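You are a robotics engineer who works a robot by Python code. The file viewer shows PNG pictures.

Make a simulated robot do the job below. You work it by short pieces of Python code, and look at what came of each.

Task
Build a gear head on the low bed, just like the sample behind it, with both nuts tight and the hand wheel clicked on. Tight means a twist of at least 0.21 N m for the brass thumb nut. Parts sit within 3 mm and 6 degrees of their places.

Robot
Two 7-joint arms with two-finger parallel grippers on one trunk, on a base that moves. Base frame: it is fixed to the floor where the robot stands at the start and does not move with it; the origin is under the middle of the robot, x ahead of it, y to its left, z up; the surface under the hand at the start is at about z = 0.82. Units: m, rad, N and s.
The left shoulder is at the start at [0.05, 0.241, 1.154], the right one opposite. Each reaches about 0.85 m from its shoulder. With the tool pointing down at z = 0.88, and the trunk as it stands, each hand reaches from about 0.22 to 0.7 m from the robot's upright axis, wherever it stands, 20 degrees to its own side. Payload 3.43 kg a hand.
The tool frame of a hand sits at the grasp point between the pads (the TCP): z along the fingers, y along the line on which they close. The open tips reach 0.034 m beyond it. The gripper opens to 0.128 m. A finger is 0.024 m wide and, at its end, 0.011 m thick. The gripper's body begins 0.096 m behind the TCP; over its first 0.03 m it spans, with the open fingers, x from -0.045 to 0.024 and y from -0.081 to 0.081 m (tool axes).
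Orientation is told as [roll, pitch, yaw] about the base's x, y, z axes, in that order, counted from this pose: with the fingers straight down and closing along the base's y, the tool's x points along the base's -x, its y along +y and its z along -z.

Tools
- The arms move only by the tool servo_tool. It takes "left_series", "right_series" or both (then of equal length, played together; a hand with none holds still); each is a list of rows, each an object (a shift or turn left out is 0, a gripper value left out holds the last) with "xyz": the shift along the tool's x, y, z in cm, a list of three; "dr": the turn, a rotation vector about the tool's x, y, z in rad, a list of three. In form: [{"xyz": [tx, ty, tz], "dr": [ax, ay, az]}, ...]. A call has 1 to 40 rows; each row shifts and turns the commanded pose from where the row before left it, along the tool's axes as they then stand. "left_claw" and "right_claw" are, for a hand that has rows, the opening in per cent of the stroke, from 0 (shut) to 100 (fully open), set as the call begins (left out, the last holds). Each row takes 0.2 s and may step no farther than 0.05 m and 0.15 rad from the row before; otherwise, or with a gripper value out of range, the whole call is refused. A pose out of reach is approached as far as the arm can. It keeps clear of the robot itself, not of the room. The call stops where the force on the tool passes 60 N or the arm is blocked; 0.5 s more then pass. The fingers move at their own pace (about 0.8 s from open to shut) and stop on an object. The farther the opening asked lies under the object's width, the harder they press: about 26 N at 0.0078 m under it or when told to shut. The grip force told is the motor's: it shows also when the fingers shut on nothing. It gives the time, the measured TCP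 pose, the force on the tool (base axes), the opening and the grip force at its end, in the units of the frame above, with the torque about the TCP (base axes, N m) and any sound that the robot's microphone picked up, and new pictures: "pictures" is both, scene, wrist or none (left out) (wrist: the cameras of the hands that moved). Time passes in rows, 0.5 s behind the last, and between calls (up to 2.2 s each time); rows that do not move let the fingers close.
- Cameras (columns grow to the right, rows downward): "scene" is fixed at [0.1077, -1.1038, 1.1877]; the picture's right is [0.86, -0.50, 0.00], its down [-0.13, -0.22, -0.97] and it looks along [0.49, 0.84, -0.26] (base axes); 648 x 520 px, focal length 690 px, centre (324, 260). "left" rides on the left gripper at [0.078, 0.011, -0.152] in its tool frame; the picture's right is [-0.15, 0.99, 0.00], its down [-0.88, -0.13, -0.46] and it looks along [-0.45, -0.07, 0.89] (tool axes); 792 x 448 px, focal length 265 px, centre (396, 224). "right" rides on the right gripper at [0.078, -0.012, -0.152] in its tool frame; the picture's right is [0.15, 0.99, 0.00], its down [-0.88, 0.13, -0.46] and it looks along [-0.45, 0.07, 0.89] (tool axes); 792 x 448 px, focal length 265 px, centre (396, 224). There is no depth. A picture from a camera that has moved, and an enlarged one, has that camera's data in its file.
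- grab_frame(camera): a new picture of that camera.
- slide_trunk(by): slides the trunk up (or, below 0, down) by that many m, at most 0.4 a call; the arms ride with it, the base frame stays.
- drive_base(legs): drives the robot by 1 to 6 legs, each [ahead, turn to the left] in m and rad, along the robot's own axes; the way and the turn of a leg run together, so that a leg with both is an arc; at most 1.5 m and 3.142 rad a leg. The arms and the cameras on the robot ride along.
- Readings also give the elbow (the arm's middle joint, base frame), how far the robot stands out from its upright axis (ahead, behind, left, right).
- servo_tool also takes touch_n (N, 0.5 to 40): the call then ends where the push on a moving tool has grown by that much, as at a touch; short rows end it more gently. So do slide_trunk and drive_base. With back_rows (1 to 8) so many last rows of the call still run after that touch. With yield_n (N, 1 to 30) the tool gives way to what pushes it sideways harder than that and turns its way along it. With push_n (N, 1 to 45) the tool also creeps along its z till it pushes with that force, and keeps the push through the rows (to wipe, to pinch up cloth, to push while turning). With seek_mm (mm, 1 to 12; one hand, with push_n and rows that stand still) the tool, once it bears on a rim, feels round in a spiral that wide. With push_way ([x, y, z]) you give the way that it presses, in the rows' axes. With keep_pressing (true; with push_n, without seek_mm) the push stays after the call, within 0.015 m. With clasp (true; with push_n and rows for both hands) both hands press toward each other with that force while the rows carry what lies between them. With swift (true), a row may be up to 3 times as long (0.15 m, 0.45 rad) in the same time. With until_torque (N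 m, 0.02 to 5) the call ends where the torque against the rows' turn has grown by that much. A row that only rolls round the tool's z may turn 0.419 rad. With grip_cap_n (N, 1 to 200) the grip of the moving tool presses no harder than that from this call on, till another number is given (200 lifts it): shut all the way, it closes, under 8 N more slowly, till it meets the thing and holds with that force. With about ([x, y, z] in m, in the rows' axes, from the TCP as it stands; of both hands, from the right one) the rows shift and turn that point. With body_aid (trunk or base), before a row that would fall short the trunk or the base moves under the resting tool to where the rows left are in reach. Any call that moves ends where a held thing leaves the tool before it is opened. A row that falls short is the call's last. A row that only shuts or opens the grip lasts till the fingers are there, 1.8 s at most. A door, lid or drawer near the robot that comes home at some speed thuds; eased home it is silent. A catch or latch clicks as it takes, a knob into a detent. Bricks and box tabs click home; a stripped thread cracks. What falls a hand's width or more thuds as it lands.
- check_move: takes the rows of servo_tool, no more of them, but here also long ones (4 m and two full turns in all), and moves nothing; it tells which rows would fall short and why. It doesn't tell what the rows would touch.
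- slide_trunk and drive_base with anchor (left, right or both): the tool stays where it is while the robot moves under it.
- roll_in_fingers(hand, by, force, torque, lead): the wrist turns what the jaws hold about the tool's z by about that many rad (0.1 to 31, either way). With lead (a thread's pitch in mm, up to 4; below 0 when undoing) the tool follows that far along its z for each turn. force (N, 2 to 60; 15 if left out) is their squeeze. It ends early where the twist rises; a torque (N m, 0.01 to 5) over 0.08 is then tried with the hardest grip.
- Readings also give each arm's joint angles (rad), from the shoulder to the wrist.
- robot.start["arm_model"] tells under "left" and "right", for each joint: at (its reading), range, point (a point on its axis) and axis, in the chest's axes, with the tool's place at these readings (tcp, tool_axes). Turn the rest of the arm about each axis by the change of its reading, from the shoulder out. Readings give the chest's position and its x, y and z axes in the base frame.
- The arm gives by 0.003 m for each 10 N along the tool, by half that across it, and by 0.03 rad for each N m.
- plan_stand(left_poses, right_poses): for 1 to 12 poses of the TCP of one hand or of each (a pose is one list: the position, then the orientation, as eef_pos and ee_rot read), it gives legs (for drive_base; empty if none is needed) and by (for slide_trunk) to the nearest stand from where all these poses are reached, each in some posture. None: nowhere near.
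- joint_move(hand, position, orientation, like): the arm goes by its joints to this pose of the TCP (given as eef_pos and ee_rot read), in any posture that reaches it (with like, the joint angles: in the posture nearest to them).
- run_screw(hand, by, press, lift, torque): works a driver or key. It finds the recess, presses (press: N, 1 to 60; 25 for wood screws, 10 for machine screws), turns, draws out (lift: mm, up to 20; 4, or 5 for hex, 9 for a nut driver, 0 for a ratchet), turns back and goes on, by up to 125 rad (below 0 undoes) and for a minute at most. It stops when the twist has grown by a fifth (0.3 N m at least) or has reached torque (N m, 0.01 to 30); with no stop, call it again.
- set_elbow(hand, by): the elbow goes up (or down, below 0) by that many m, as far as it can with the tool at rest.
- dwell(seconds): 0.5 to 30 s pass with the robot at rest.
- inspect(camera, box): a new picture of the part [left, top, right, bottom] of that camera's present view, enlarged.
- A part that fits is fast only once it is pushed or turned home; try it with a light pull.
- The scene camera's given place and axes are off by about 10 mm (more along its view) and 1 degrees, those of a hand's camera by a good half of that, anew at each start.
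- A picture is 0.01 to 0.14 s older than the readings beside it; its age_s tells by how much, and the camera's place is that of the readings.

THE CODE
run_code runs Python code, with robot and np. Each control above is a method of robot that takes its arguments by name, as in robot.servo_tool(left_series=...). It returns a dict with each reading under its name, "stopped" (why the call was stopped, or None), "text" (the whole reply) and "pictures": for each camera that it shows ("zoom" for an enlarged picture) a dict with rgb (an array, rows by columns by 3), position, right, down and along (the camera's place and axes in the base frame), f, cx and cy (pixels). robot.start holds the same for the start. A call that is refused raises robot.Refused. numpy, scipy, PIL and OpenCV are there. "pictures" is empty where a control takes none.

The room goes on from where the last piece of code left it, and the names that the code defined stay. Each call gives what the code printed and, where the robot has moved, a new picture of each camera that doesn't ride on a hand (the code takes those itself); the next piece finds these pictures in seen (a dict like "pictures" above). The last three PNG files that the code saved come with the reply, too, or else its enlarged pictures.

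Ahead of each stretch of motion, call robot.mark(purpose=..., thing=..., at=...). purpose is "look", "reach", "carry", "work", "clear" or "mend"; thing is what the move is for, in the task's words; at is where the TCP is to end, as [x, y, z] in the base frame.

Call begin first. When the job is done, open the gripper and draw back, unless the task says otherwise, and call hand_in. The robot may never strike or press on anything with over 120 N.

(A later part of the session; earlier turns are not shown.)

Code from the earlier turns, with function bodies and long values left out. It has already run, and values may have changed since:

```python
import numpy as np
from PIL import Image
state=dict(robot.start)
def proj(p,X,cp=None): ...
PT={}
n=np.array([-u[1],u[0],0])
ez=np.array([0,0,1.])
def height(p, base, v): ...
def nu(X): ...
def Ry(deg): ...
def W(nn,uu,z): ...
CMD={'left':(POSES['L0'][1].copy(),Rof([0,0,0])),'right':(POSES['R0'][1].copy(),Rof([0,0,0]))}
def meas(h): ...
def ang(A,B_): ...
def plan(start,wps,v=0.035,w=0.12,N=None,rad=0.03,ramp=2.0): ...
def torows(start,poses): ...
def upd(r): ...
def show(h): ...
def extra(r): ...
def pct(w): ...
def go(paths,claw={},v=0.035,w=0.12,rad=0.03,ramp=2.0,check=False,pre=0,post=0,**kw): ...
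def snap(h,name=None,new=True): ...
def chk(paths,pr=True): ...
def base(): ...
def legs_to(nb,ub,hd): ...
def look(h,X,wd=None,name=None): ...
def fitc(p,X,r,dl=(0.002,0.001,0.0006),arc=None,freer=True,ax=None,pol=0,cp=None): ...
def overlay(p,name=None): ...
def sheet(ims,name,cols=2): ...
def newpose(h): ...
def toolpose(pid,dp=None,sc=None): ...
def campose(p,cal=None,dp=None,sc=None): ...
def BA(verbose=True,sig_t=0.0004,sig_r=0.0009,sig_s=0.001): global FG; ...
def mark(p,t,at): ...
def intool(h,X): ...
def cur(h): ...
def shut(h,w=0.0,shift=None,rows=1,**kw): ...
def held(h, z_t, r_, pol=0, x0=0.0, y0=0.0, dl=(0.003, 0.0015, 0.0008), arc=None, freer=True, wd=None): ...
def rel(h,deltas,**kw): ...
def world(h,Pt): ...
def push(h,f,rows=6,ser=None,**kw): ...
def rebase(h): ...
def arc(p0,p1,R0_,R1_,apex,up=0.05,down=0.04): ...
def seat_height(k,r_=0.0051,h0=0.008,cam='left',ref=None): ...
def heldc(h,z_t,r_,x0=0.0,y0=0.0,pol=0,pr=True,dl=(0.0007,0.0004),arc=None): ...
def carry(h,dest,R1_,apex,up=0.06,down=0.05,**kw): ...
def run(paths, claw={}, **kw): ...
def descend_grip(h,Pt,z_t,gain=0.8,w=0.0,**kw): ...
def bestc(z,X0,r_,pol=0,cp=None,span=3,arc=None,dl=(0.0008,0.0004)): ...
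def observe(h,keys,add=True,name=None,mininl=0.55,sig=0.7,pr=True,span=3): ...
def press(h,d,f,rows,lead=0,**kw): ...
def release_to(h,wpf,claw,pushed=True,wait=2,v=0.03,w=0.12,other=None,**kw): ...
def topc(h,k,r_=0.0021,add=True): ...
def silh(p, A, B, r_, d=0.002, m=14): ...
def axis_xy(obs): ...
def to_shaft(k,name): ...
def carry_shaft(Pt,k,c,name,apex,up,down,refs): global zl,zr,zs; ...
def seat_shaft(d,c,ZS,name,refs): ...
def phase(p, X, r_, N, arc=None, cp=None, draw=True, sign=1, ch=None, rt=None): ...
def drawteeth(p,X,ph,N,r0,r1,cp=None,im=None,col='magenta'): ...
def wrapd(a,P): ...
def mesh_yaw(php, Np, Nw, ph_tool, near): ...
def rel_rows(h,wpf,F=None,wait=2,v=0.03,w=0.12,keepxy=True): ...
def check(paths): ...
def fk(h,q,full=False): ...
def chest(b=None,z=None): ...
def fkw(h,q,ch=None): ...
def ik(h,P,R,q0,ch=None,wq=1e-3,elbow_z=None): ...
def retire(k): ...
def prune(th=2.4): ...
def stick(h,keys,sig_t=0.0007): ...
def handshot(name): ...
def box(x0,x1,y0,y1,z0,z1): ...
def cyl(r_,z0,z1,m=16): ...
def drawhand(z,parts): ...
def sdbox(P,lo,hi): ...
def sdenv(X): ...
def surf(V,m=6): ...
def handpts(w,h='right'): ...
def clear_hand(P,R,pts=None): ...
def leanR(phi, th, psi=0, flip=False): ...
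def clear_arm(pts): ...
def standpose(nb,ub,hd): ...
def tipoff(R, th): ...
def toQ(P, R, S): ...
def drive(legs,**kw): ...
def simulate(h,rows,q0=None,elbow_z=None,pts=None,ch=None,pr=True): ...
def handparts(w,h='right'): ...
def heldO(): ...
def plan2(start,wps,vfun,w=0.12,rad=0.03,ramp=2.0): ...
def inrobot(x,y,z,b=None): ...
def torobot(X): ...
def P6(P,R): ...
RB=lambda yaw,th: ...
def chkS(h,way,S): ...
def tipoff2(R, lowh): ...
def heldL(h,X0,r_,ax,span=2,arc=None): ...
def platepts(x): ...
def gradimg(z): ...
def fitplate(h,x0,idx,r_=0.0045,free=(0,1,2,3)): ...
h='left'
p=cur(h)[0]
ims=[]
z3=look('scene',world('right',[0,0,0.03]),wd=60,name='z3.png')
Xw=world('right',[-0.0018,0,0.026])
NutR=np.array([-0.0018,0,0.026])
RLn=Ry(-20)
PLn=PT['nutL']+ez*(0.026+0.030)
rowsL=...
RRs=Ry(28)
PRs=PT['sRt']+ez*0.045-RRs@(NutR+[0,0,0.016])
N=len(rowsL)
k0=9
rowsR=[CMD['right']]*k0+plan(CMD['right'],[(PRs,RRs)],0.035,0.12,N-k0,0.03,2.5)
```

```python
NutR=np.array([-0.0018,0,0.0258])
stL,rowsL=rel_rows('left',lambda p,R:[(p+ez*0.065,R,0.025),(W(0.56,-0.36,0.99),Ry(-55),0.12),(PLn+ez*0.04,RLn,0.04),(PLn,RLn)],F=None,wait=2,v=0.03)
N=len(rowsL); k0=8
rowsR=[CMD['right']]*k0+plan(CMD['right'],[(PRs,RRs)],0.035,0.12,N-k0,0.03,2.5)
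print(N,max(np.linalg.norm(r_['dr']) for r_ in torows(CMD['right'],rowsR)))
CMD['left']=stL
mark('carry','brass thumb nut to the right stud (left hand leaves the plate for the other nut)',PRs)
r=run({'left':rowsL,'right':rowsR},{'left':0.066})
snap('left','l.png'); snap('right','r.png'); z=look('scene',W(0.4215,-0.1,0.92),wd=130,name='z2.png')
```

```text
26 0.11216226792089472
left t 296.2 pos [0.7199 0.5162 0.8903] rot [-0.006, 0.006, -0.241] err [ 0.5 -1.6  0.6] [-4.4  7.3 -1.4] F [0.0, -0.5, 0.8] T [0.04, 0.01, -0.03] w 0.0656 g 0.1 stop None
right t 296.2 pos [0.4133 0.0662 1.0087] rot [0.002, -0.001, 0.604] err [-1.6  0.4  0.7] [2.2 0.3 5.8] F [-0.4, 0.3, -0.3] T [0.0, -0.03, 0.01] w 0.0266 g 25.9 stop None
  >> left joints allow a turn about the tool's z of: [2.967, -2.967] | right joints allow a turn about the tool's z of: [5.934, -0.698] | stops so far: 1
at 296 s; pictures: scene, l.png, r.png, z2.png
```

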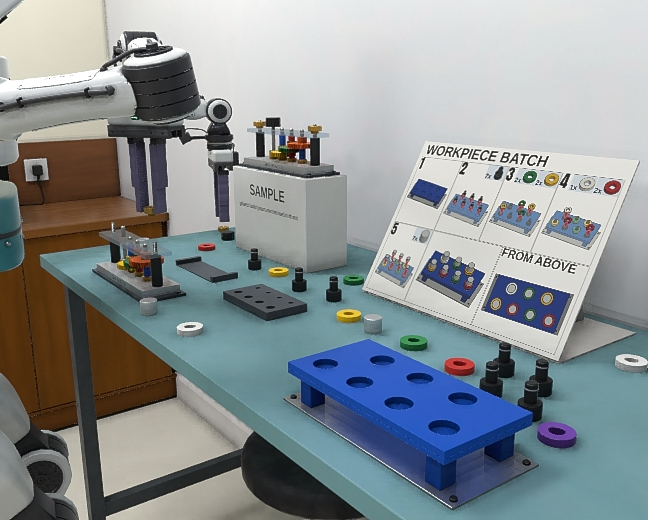

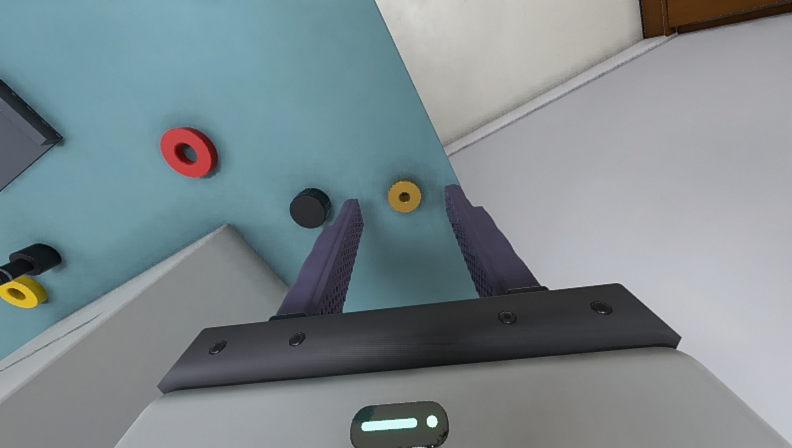

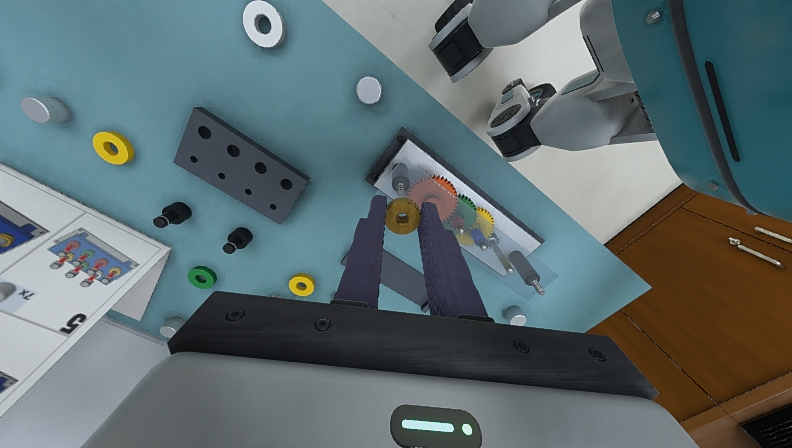

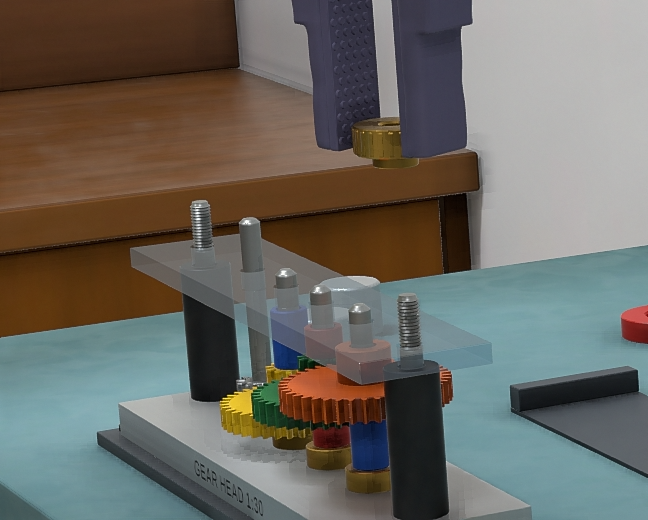

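```python
oR=observe('right',['sRt','sLt','yelring'],add=False,name='z1.png')
print('stud in right tool',intool('right',oR['sRt'])*1000 if 'sRt' in oR else None, 'model',intool('right',PT['sRt'])*1000)
X,zh=heldc('right',0.0258,0.0138,x0=-0.0018); X2,zh2=heldc('right',0.0258,0.00515,x0=-0.0018)
overlay(zh,'z2.png')
oL=observe('left',['redring'],add=False)
ims=[]
for r_ in (0.0138,0.00515):
    z=look('left',PT['nutL']); b=bestc(z,PT['nutL'],r_); print(r_,b[1],b[2],b[3],intool('left',b[1])*1000); cc=proj(z,b[1]); ims.append(overlay(z).crop((int(cc[0])-150,int(cc[1])-150,int(cc[0])+150,int(cc[1])+150)).resize((600,600),Image.LANCZOS))
sheet(ims,'z3.png')
```

```text
right sRt [-1.1   0.59  0.  ] r 2.99 inl 0.9 
right sLt [-1.16  0.44  0.  ] r 2.95 inl 0.96 
right yelring [-1.34  0.33  0.  ] r 8.52 inl 1.0 
stud in right tool [-2.2155 -0.3527 87.7501] model [-2.7859 -1.4675 87.7485]
held [-1.76 -0.04 25.8 ] r 13.7 inl 0.84
held [-1.62 -0.04 25.8 ] r 5.18 inl 0.81
left redring [ 1.11 -1.24  0.  ] r 8.6 inl 0.99 
0.0138 [0.7214 0.5172 0.8337] 0.013966972230547312 0.8111111111111111 [-1.5455  1.7125 56.5712]
0.00515 [0.7215 0.5169 0.8337] 0.005213884235221304 0.9222222222222223 [-1.7154  1.4361 56.5718]
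at 296 s; pictures: z1.png, z2.png, z3.png
```

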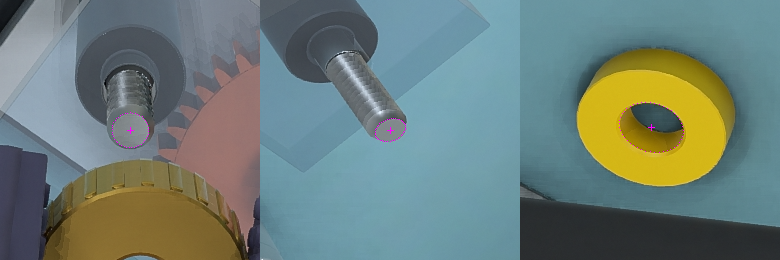

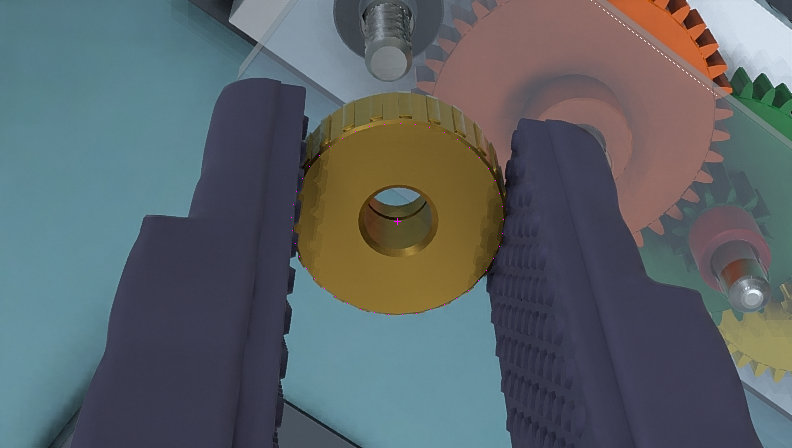

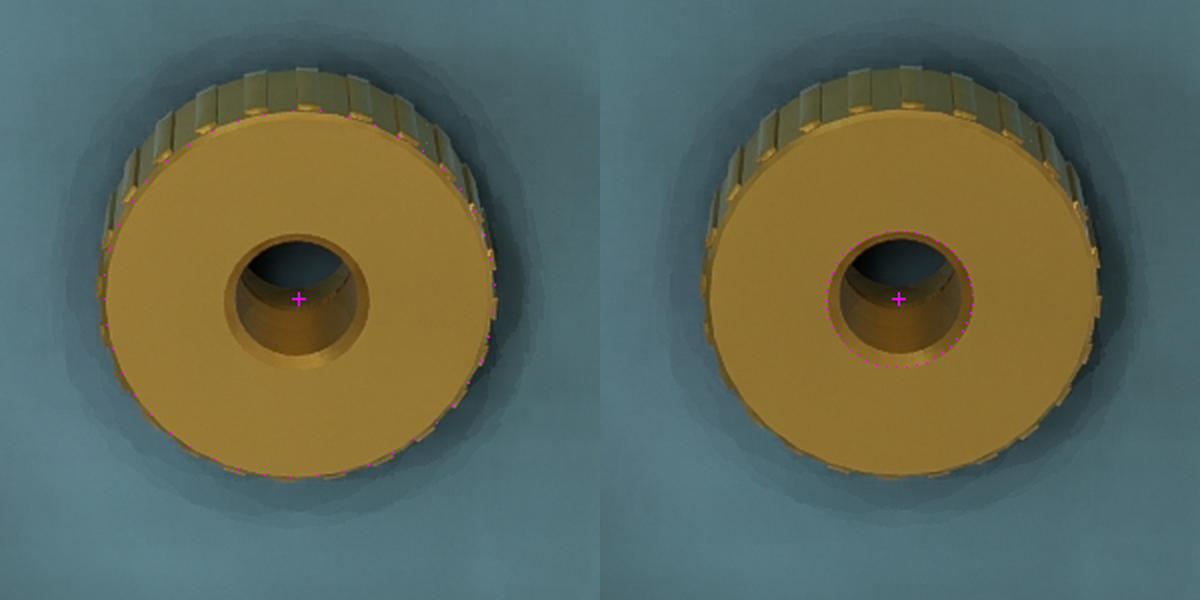

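```python
h='right'; NutR=np.array([-0.0017,-0.00004,0.0258])
p,R=cur(h); S=oR['sRt']; bot=p+R@(NutR+[0,0,0.016]); d=(S-bot); dxy=np.r_[d[:2]*0.9,0]; print(d)
SRloc=S.copy()
mark('carry','brass thumb nut onto the right stud',p+d)
rebase(h); p0,R0=CMD[h]
rows=plan2((p0,R0),[(p0+dxy+ez*d[2]*0.4,R0),(p0+dxy+ez*(d[2]-0.005),R0)],lambda a,b:0.005 if b>0.010 else 0.002,rad=0.005,ramp=1)
r=run({h:rows},touch_n=3)
print(cur(h)[0]-p)
snap(h); z=look('scene',PT['sRt'],wd=60,name='z2.png'); X,zh=heldc('right',0.0258,0.00515,x0=-0.0018); overlay(zh,'z1.png')
```

```text
[ 0.0006  0.0001 -0.046 ]
right t 299.6 pos [0.4143 0.0663 0.9573] rot [0.003, -0.001, 0.603] err [ 0.5 -0.  -0.4] [3.  0.9 4.8] F [-0.2, -0.6, -1.1] T [0.01, -0.01, -0.04] w 0.0266 g 25.7 stop None
  >> right joints allow a turn about the tool's z of: [5.236, -0.698] | stops so far: 1
[ 0.001   0.0001 -0.0514]
held [-1.6  -0.04 25.8 ] r 5.19 inl 0.98
at 300 s; pictures: scene, z2.png, z1.png
```

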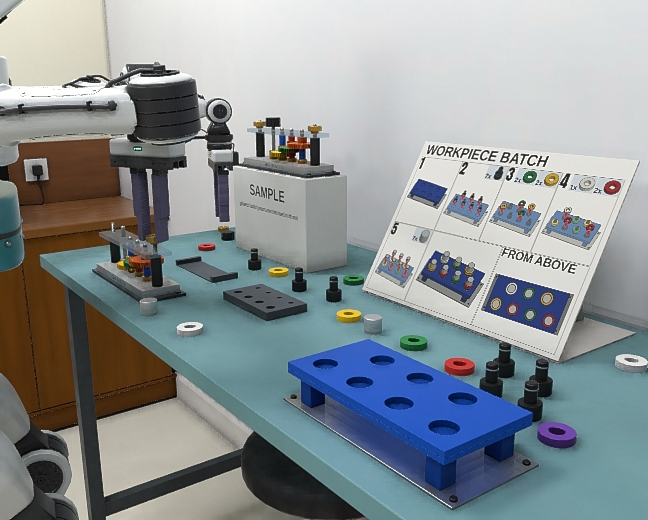

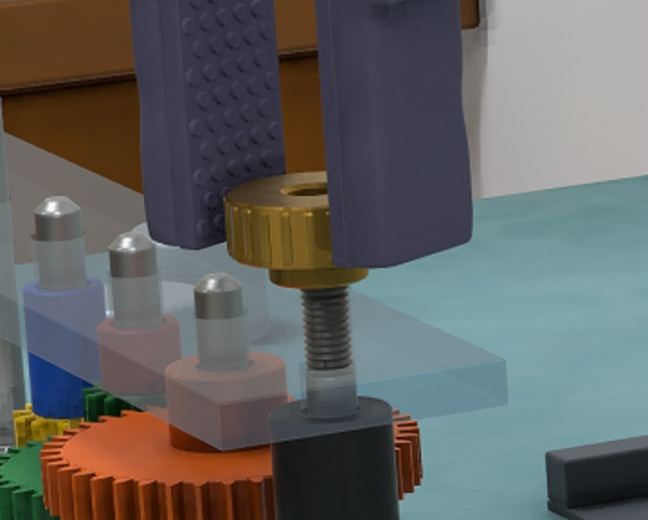

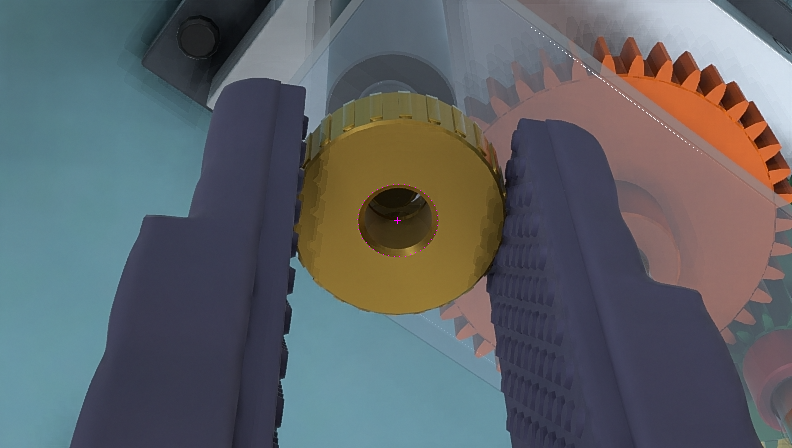

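```python
p=cur(h)[0]
mark('work','brass thumb nut on the right stud',p-ez*0.004)
r=rel(h,[n*0.0004-ez*0.003,n*0.0004-ez*0.014],v=0.002,ramp=1,rad=0.001,touch_n=3)
print(cur(h)[0]-p)
snap(h); z=look('scene',PT['sRt'],wd=60,name='z2.png'); X,zh=heldc('right',0.0258,0.00515,x0=-0.0018); overlay(zh,'z1.png')
```

```text
right t 301.6 pos [0.4147 0.0653 0.949 ] rot [0.003, -0.001, 0.603] err [ 0.  -1.   5.7] [3.  0.9 4.8] F [0.8, -0.4, -0.4] T [-0.02, -0.03, 0.02] w 0.0267 g 25.9 stop stopped in row 8 (right hand): the force on the tool changed by as much as was asked; the commanded pose now lies on the row's line, as far along as the tool got
  >> right joints allow a turn about the tool's z of: [5.236, -0.698] | stops so far: 1 | stopped in row 8 (right hand): the force on the tool changed by as much as was asked; the commanded pose now lies on the row's line, as far along as the tool got
[ 0.0004 -0.001  -0.0083]
held [-1.51 -0.07 25.8 ] r 5.17 inl 0.99
at 302 s; pictures: scene, z2.png, z1.png
```

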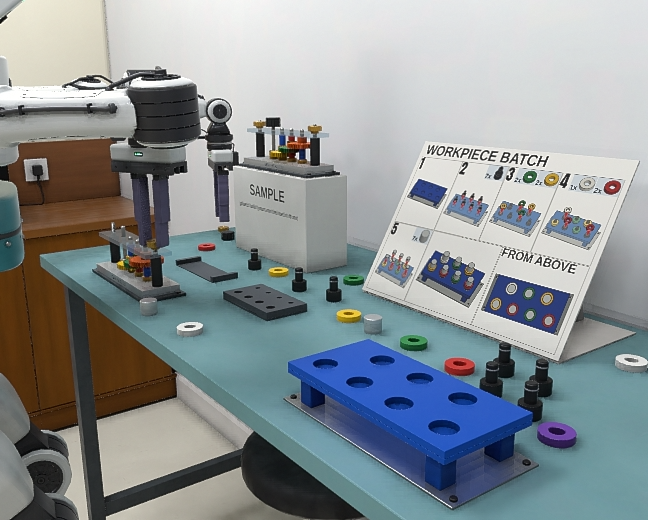

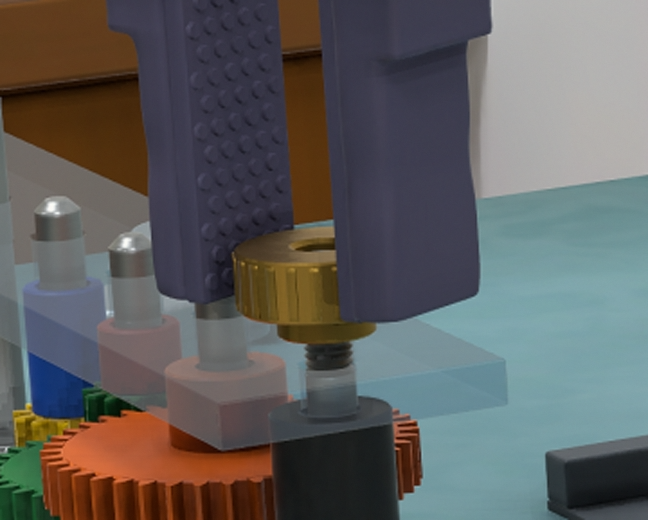

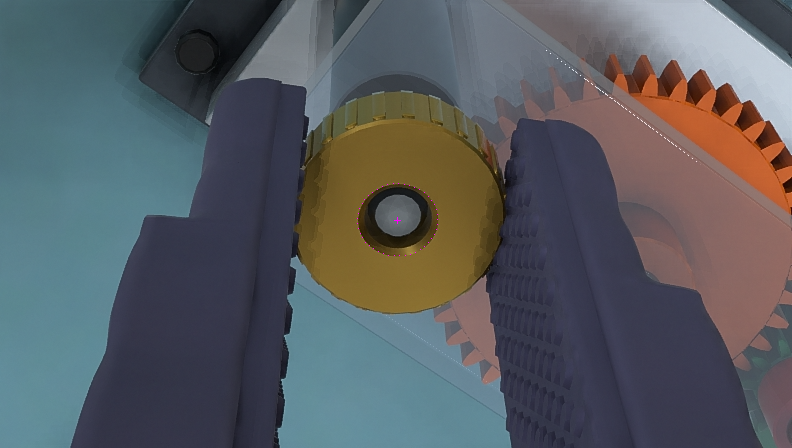

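```python
p=cur(h)[0].copy(); CMD[h]=(np.r_[CMD[h][0][:2],p[2]],CMD[h][1])
ab=np.array([-0.0015,0,0.034]); TOT=4.2
def turnrows(tot,mx):
    N=int(np.ceil(abs(tot)/mx+1.5)); k=np.arange(N)+0.5; s=np.minimum(1,np.minimum(k/1.5,(N-k)/1.5)); s=s/s.sum()*tot
    return [{'xyz':[0,0,0],'dr':[0,0,float(a)]} for a in s]
mark('work','brass thumb nut on the right stud',p-ez*0.001)
try:
    r=push(h,4,ser=turnrows(TOT,0.3),about=[float(a) for a in ab],until_torque=0.15)
except robot.Refused as e:
    print('refused',e)
    r=push(h,4,ser=turnrows(TOT,0.145),about=[float(a) for a in ab],until_torque=0.15)
print(cur(h)[0]-p, state['right_joint angles'])
snap(h,'r.png'); z=look('scene',PT['sRt'],wd=60,name='z2.png'); X,zh=heldc('right',0.0258,0.00515,x0=-0.0015); overlay(zh,'z1.png')
```

```text
right t 305.2 pos [0.4179 0.0663 0.9467] rot [0.001, 0.005, 2.679] err [ 3.2 -0.  -2.3] [  -6.1    0.8 2080.8] F [0.3, -1.2, 3.6] T [-0.03, 0.01, 0.02] w 0.0267 g 26.5 stop None
  >> right joints allow a turn about the tool's z of: [1.047, -4.887] | stops so far: 1
[ 0.0032  0.001  -0.0023] [1.621, 0.545, -1.511, 2.091, -1.494, 1.625, 1.908]
held [-1.55 -0.06 25.8 ] r 5.17 inl 1.0
at 305 s; pictures: scene, r.png, z2.png, z1.png
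```

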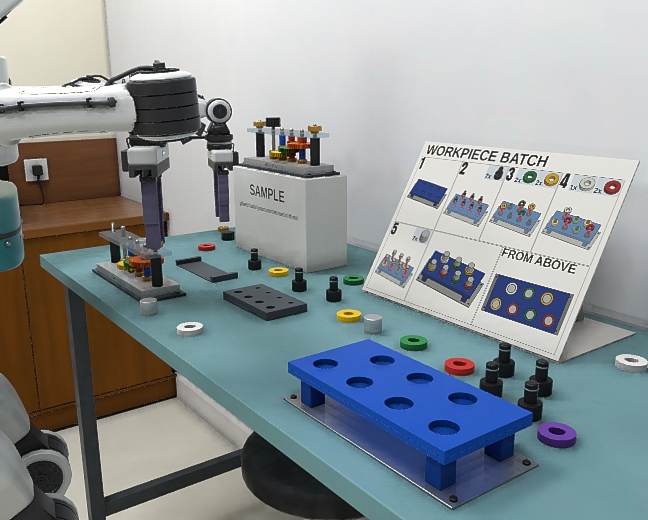

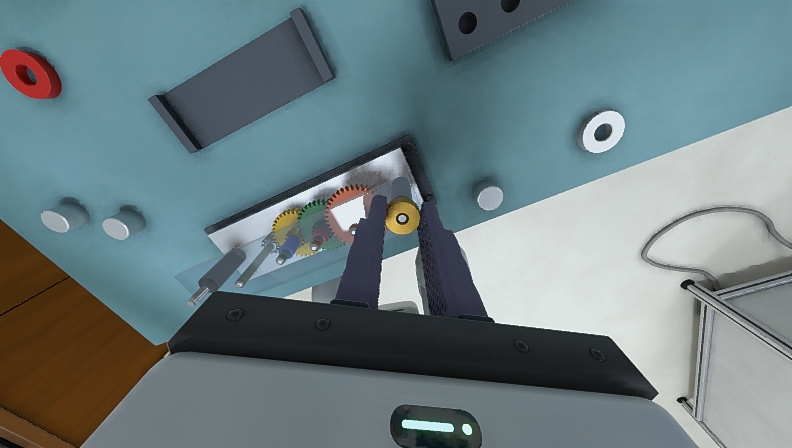

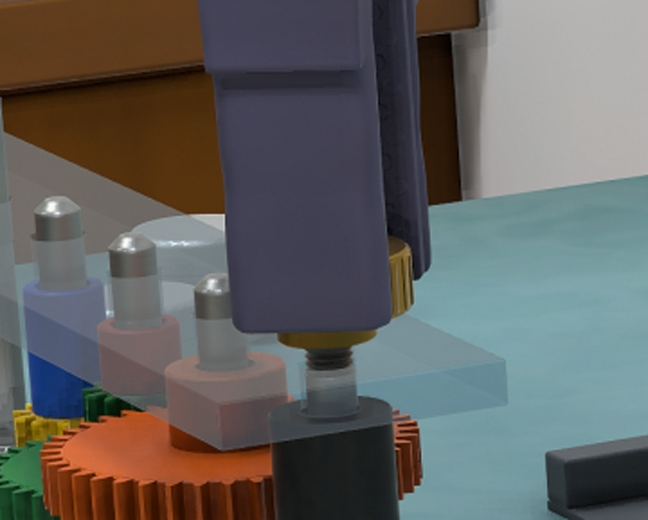

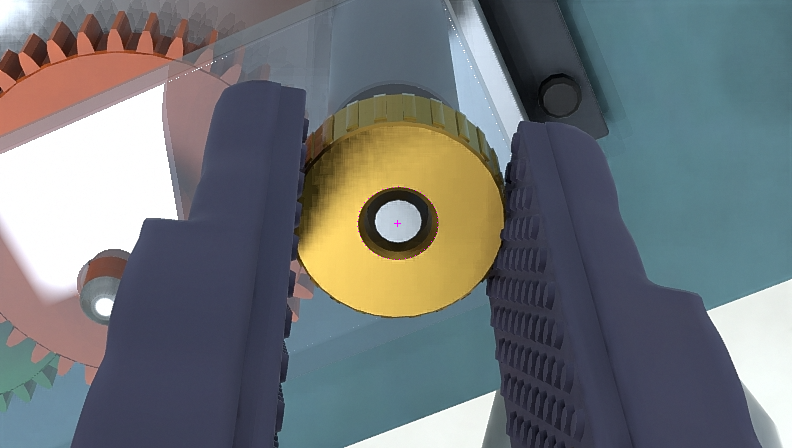

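```python
Z={'xyz':[0,0,0],'dr':[0,0,0]}
ser=[Z,{'xyz':[-0.155,-0.006,-0.07],'dr':[0,0,-0.1]}]+turnrows(-3.6,0.4)
r=robot.servo_tool(right_series=ser,right_claw=pct(0.037)); upd(r); extra(r)
print(meas(h),state['right_ft_force'],state['right_ft_torque'],state['right_gripper_width'],state['right_joint angles'])
snap(h); z=look('scene',PT['sRt'],wd=60,name='z2.png')
X,zh=heldc('right',0.025,0.00515,x0=0); overlay(zh,'z1.png')
o=observe('right',['sRt'],add=False); print(intool('right',o['sRt'])*1000)
```

```text
>> right joints allow a turn about the tool's z of: [4.712, -1.222] | stops so far: 1
(array([0.4161, 0.0683, 0.947 ]), array([[-0.9946, -0.1038, -0.0034],
       [-0.1038,  0.9946,  0.0037],
       [ 0.003 ,  0.004 , -1.    ]])) [0.2, -0.4, 0.5] [-0.02, 0.01, 0.03] 0.0376 [1.541, 0.539, -1.438, 2.093, -1.531, 1.682, -1.792]
held [ 0.18 -1.18 25.  ] r 5.15 inl 1.0
right sRt [-0.33  0.47  0.  ] r 2.98 inl 1.0 
[ 0.0632 -1.1578 26.0443]
at 309 s; pictures: scene, z2.png, z1.png
```

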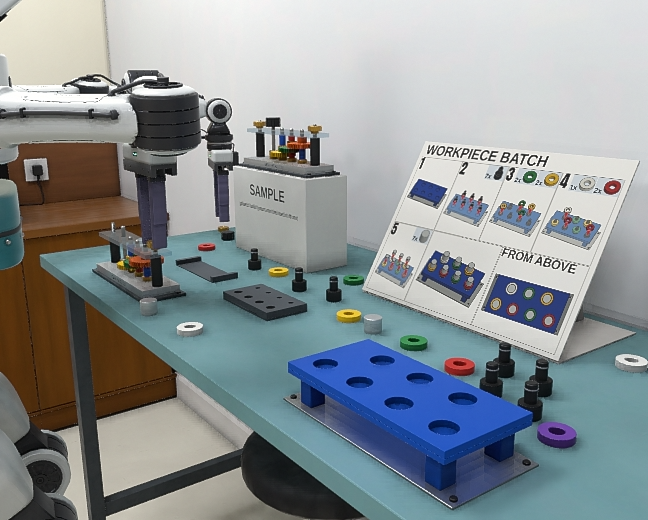

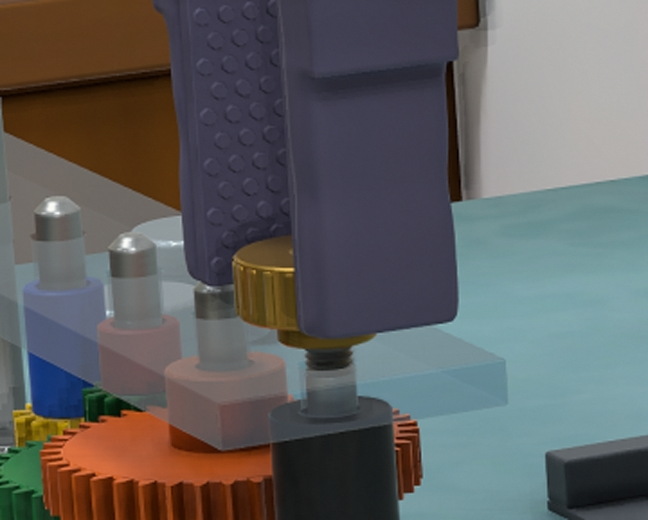

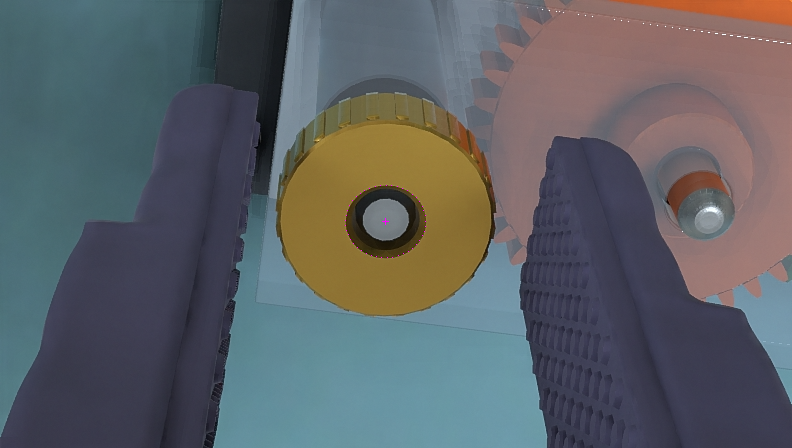

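```python
r=robot.servo_tool(right_series=[{'xyz':[0.01,-0.10,0.03],'dr':[0,0,0]}],right_claw=pct(0.024)); upd(r); extra(r)
print(meas(h)[0],state['right_ft_force'],state['right_ft_torque'],state['right_gripper_width'],state['right_grasp_force'])
mark('work','tighten the brass thumb nut on the right stud',meas(h)[0]-ez*0.003)
r=robot.roll_in_fingers(hand='right',by=24,force=15,torque=0.32,lead=1.25); upd(r); print(r['text'])
snap(h); z=look('scene',PT['sRt'],wd=60,name='z2.png')
X,zh=heldc('right',0.025,0.00515,x0=0); overlay(zh,'z1.png')
```

```text
>> right joints allow a turn about the tool's z of: [4.712, -1.222] | stops so far: 1
[0.4161 0.066  0.9484] [-0.6, -0.6, 0.0] [-0.06, 0.0, 0.0] 0.0266 7.9
time_s: 370.9
left_eef_pos: [0.7199, 0.5163, 0.8904]
left_ee_rot: [-0.006, 0.006, -0.241]
left_ft_force: [-0.8, -1.1, 0.1]
left_mean force: [-0.13, 0.07, -0.23]
left_ft_torque: [-0.01, -0.03, -0.02]
left_gripper_width: 0.0656
left_grasp_force: 0.0
left_joint angles: [1.613, 0.649, -1.815, 0.799, 1.754, -1.443, -0.005]
left_elbow: [0.4265, 0.5691, 1.1617]
right_eef_pos: [0.4172, 0.066, 0.9433]
right_ee_rot: [-0.003, -0.002, 2.004]
right_ft_force: [-0.6, 0.6, 0.1]
right_mean force: [-0.16, 0.01, 0.17]
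right_ft_torque: [0.03, 0.02, -0.01]
right_gripper_width: 0.0415
right_grasp_force: 0.1
right_joint angles: [1.337, 0.506, -1.244, 2.1, -1.646, 1.852, 2.585]
right_elbow: [0.3612, -0.2204, 1.0981]
trunk travel left (down, up): [-0.326, 0.075]
robot x, y, heading: [0.0771, 0.1861, -0.108]
stands out: [0.653, 0.28, 0.477, 0.439]
chest position: [0.0775, 0.1886, 1.1552]
chest axes: [[0.9947, -0.1026, 0.0], [0.1026, 0.9947, 0.0], [0.0, 0.0, 1.0]]
stops so far: 1
fingers rolled: 20.071
strokes: 7
held [ 0.28 -0.12 25.  ] r 5.14 inl 1.0
at 371 s; pictures: scene, z2.png, z1.png
```

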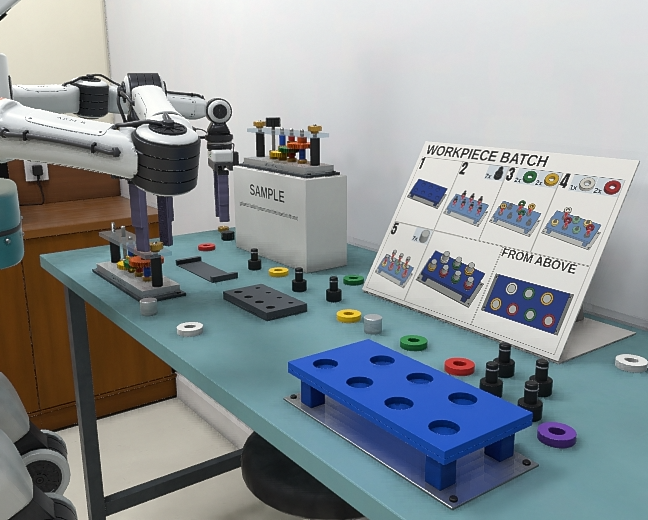

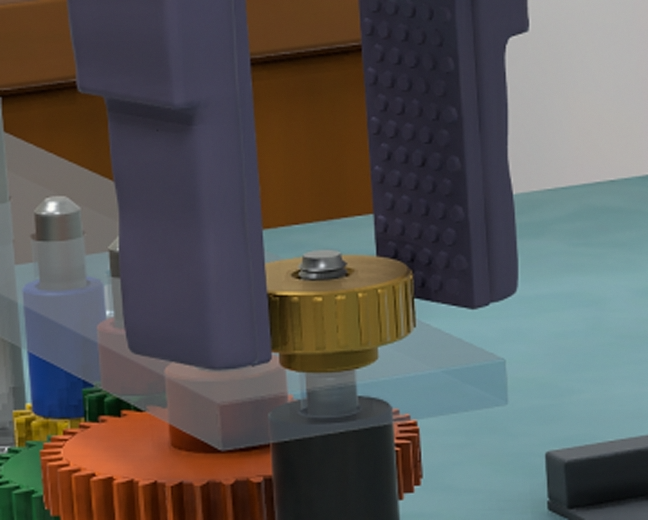

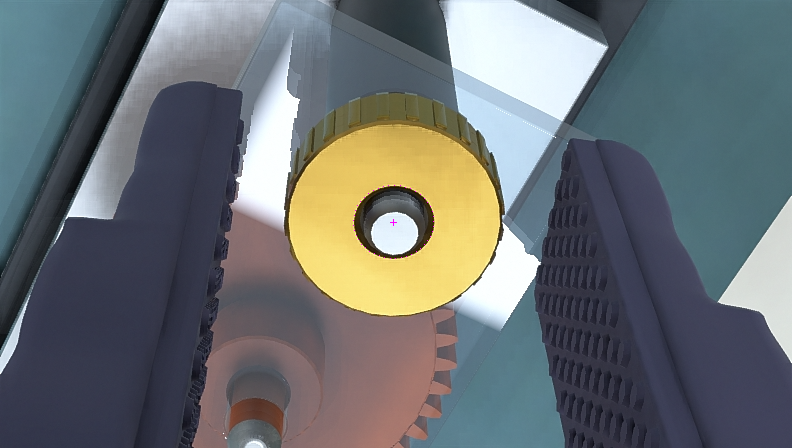

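```python
print({k:v for k,v in r.items() if not k.startswith(('left','right','chest','text'))})
zs=look('scene',PT['sRt']-ez*0.012,wd=36,name='z2.png')
```

```text
{'stopped': None, 'time_s': 370.9, 'trunk travel left (down, up)': [-0.326, 0.075], 'robot x, y, heading': [0.0771, 0.1861, -0.108], 'stands out': [0.653, 0.28, 0.477, 0.439], 'stops so far': 1, 'fingers rolled': 20.071, 'strokes': 7, 'pictures': {}}
at 371 s; pictures: z2.png
```

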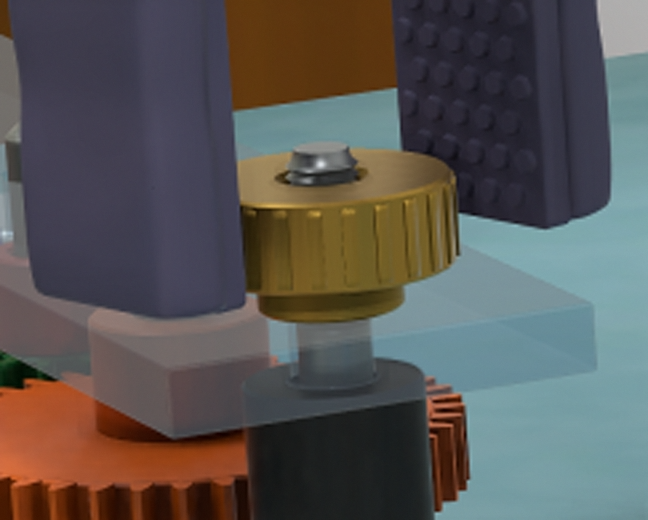

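```python
r=robot.roll_in_fingers(hand='right',by=6,force=15,torque=0.32,lead=1.25); upd(r)
print({k:v for k,v in r.items() if not k.startswith(('left','chest','text'))})
snap(h); z=look('scene',PT['sRt']-ez*0.012,wd=36,name='z2.png')
X,zh=heldc('right',0.025,0.00515,x0=0); overlay(zh,'z1.png')
```

```text
{'stopped': 'the twist at the wrist rose to the torque asked for', 'time_s': 404.6, 'right_eef_pos': [0.4176, 0.0661, 0.9425], 'right_ee_rot': [-0.001, -0.004, -1.891], 'right_ft_force': [0.3, 1.1, -0.8], 'right_mean force': [-0.01, 0.09, 0.07], 'right_ft_torque': [-0.01, 0.0, -0.02], 'right_gripper_width': 0.0419, 'right_grasp_force': 0.1, 'right_joint angles': [1.368, 0.51, -1.281, 2.094, -1.63, 1.826, 0.199], 'right_elbow': [0.3624, -0.2201, 1.1035], 'trunk travel left (down, up)': [-0.327, 0.074], 'robot x, y, heading': [0.0771, 0.1861, -0.108], 'stands out': [0.653, 0.28, 0.477, 0.439], 'stops so far': 1, 'fingers rolled': 3.7, 'strokes': 4, 'pictures': {}}
held [-0.03 -0.07 25.  ] r 5.16 inl 1.0
at 405 s; pictures: scene, z2.png, z1.png
```

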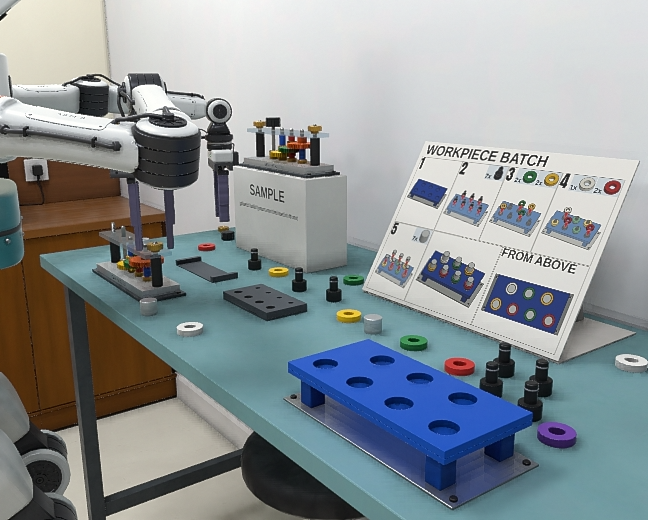

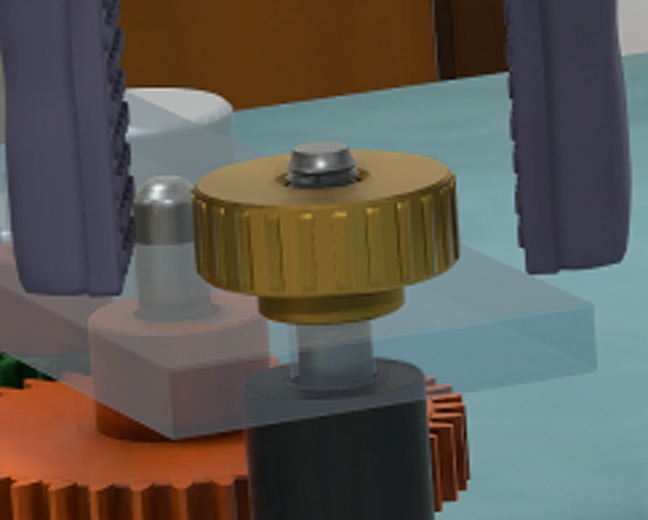

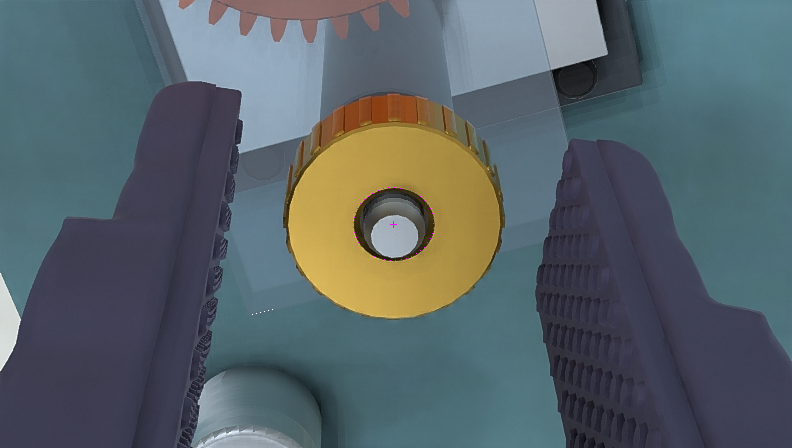

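```python
pR,RR=meas('right'); yawR=np.degrees(state['right_ee_rot'][2]-0.1093); CMD['right']=(pR,Ry(yawR)); print(yawR)
snap('left'); X0=np.r_[PT['nutL'][:2],0.8346]
z=look('left',X0); b=bestc(z,X0,0.00515); b2=bestc(z,X0,0.0139); print(b[1],b[2],b[3],b2[1],b2[2],b2[3])
NL=(b[1]*0.6+b2[1]*0.4); Pt=intool('left',NL); print(Pt*1000)
rebase('left'); p0,R0=CMD['left']; dest=NL+ez*0.0255; d=dest-p0; dxy=np.r_[d[:2]*0.9,0]; print(d)
rowsR=plan(CMD['right'],[(pR+ez*0.06,Ry(yawR),0.03),(W(0.40,0.17,1.03),Ry(-72))],0.03,0.12,None,0.03,2.5)
rowsL=plan((p0,R0),[(p0+dxy+ez*d[2]*0.3,R0),(p0+dxy+ez*d[2],R0)],0.006,0.12,len(rowsR),0.005,2)
print(len(rowsR)); simulate('right',rowsR,pts=handpts(0.042,'right'))
if check({'left':rowsL,'right':rowsR}):
    mark('reach','second brass thumb nut (right hand draws back)',dest)
    r=run({'left':rowsL,'right':rowsR},{'left':0.044})
    snap('left'); X,zh=heldc('left',0.0255,0.00515); X2,zh2=heldc('left',0.0255,0.0139); sheet([overlay(zh),overlay(zh2)],'z1.png',1)
    z=look('scene',NL,wd=60,name='z2.png')
```

```text
-114.60874776001859
[0.7211 0.5171 0.8346] 0.005186509630658986 0.9333333333333333 [0.721  0.5174 0.8346] 0.013913419816891938 0.8333333333333334
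[-1.2527  1.4291 55.7859]
[ 0.0012  0.0008 -0.0303]
11
{} ik 0.0 [ 1.43  1.05 -1.01  2.09 -1.41  1.99 -1.05]
11 rows: every row is in reach
left t 407.2 pos [0.7195 0.5175 0.8591] rot [-0.006, 0.006, -0.241] err [-1.4  0.3 -1. ] [-4.4  7.3 -1.4] F [0.7, -0.2, -0.3] T [0.01, -0.02, 0.0] w 0.0436 g 0.0 stop None
right t 407.2 pos [ 0.4155 -0.1246  1.0296] rot [-0.002, 0.001, -1.149] err [-0.7  0.7 -0.4] [ 0.1  2.2 -1.9] F [0.3, 0.2, 0.4] T [0.0, 0.01, 0.0] w 0.0419 g 0.1 stop None
  >> left joints allow a turn about the tool's z of: [2.967, -2.967] | right joints allow a turn about the tool's z of: [4.014, -1.92] | stops so far: 1
held [-0.7   0.16 25.5 ] r 5.21 inl 0.91
held [-0.52  0.42 25.5 ] r 13.92 inl 0.8
at 407 s; pictures: scene, z1.png, z2.png
```

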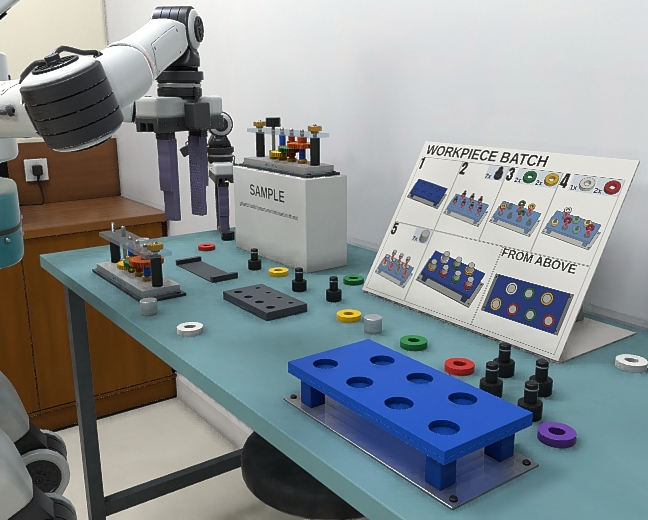

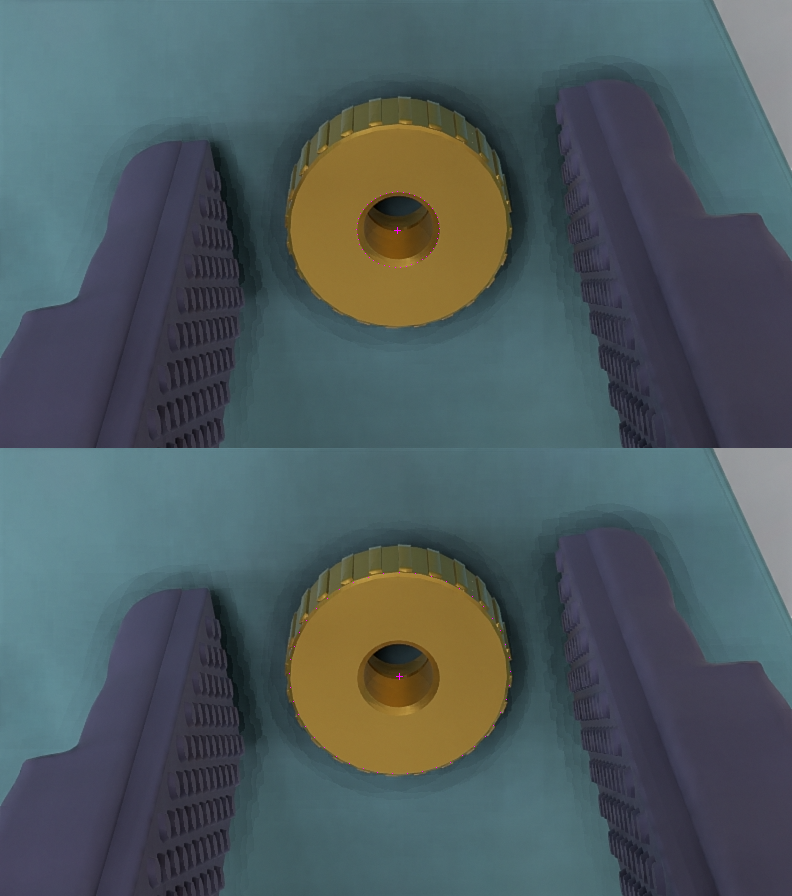

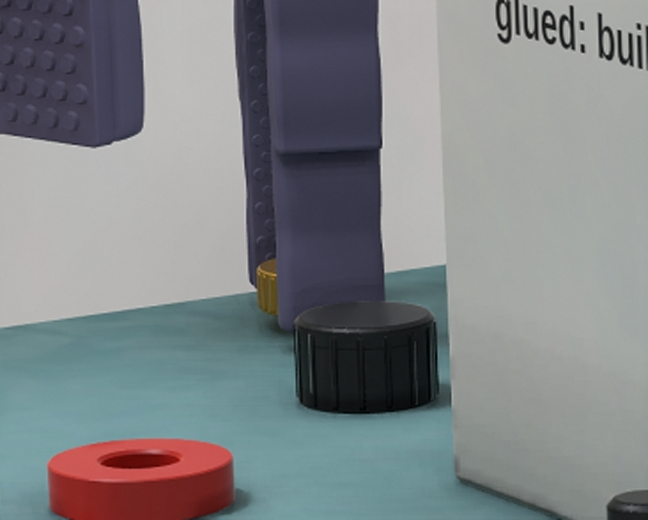

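```python
h='left'
shut(h,0.0)
snap(h); X,zh=heldc(h,0.0248,0.00515); X2,zh2=heldc(h,0.0248,0.0139)
NutL=np.array([(X[0]+X2[0])/2,0,0.0248])
rebase(h); p0,R0=CMD[h]; RLs=Ry(42); PLs=PT['sLt']+ez*0.045-RLs@(NutL+[0,0,0.016])
wps=[(p0+ez*0.07,R0,0.04),(W(0.60,-0.37,1.02),Ry(10),0.12),(PLs+ez*0.015,Ry(38),0.03),(PLs,RLs)]
rows=plan((p0,R0),wps,0.03,0.12,None,0.03,2.5); simulate(h,rows,pts=handpts(0.027,h))
if check({h:rows}) and state['left_gripper_width']>0.024:
    mark('carry','second brass thumb nut to the left stud',PLs)
    r=run({h:rows})
    snap(h,'l.png'); X,zh=heldc(h,0.0248,0.00515); X2,zh2=heldc(h,0.0248,0.0139); overlay(zh,'z1.png')
    oL=observe(h,['sLt'],add=False); print(intool(h,oL['sLt'])*1000)
    z3=look('scene',world(h,[0,0,0.05]),wd=80,name='z2.png')
```

```text
left t 408.3 pos [0.7194 0.5172 0.8591] rot [-0.006, 0.006, -0.241] err [-1.5  0.  -1. ] [-4.4  7.3 -1.4] F [0.1, 0.5, 1.0] T [0.0, 0.03, 0.01] w 0.0266 g 25.4 stop None
  >> left joints allow a turn about the tool's z of: [2.967, -2.967] | stops so far: 1
held [-0.33 -0.1  24.8 ] r 5.19 inl 0.89
held [-0.12 -0.09 24.8 ] r 13.98 inl 0.73
{} ik 0.0 [ 2.07  0.69 -1.75  2.28  1.96 -1.44  2.48]
20 rows: every row is in reach
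left t 412.7 pos [0.3937 0.2797 1.0092] rot [0.003, 0.007, 0.843] err [1.3 1.4 2.3] [-3.2  6.9  0.4] F [0.3, -0.3, -0.7] T [-0.01, -0.04, 0.0] w 0.0266 g 26.4 stop None
  >> left joints allow a turn about the tool's z of: [5.585, -1.222] | stops so far: 1
held [-0.41 -0.1  24.8 ] r 5.15 inl 0.73
held [-0.48 -0.07 24.8 ] r 13.7 inl 0.84
left sLt [1.89 0.06 0.  ] r 3.05 inl 0.94 
[-0.2693 -1.5861 88.0756]
at 413 s; pictures: scene, l.png, z1.png, z2.png
```

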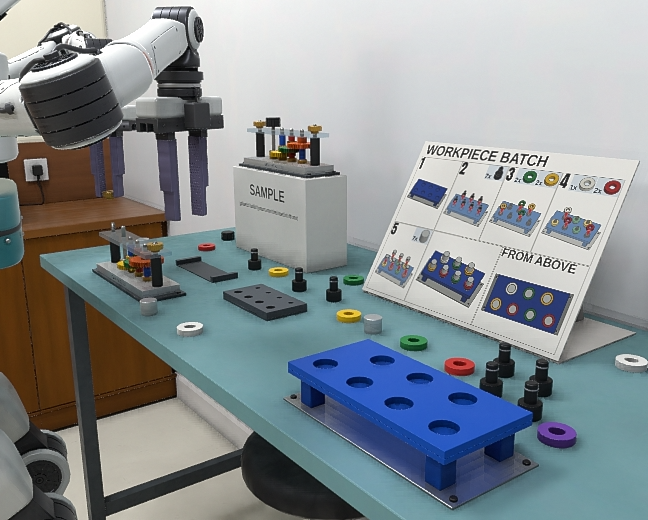

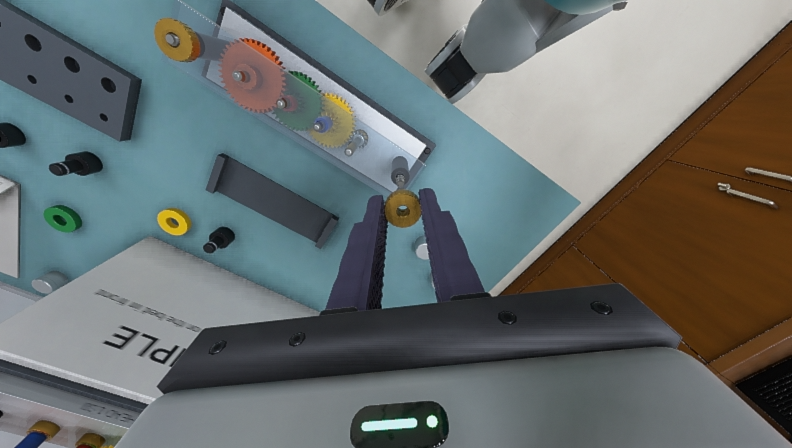

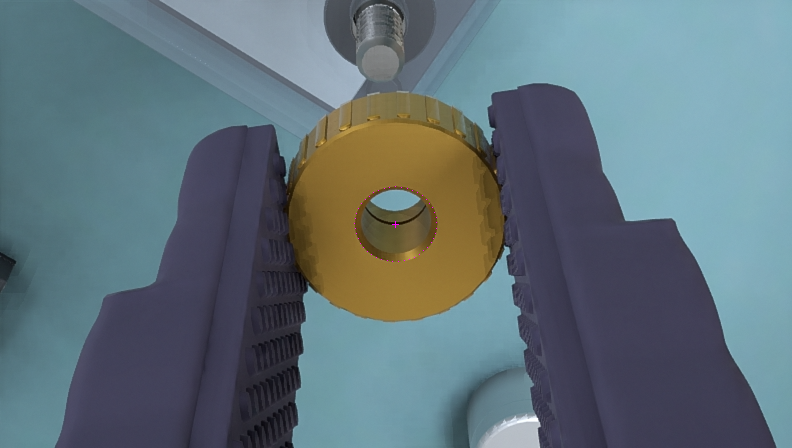

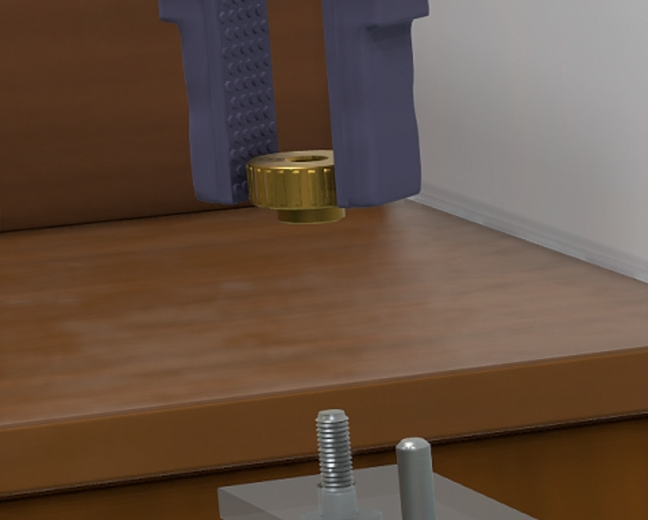

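```python
NutL=np.array([-0.00042,-0.0001,0.0248])
p,R=cur(h); S=oL['sLt']; bot=p+R@(NutL+[0,0,0.016]); d=(S-bot); dxy=np.r_[d[:2]*0.9,0]; print(d)
mark('carry','second brass thumb nut onto the left stud',p+d-ez*0.0137)
rebase(h); p0,R0=CMD[h]
rows=plan2((p0,R0),[(p0+dxy+ez*d[2]*0.4,R0),(p0+dxy+ez*(d[2]-0.017),R0)],lambda a,b:0.005 if b>0.022 else 0.0022,rad=0.005,ramp=1)
r=run({h:rows},touch_n=3.5)
print(cur(h)[0]-p)
snap(h); z=look('scene',PT['sLt'],wd=60,name='z2.png'); X,zh=heldc(h,0.0248,0.00515); overlay(zh,'z1.png')
```

```text
[ 0.0007 -0.0013 -0.0473]
left t 416.3 pos [0.3938 0.2784 0.9597] rot [0.002, 0.01, 0.841] err [-0.5 -0.2 14.8] [-6.1  8.2 -1.6] F [-0.8, -0.7, 0.1] T [-0.01, 0.0, -0.07] w 0.0266 g 26.1 stop stopped in row 15 (left hand): the force on the tool changed by as much as was asked; the commanded pose now lies on the row's line, as far along as the tool got
  >> left joints allow a turn about the tool's z of: [5.585, -0.524] | stops so far: 1 | stopped in row 15 (left hand): the force on the tool changed by as much as was asked; the commanded pose now lies on the row's line, as far along as the tool got
[ 0.0001 -0.0013 -0.0495]
held [-0.34 -0.1  24.8 ] r 5.19 inl 0.91
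at 416 s; pictures: scene, z2.png, z1.png
```

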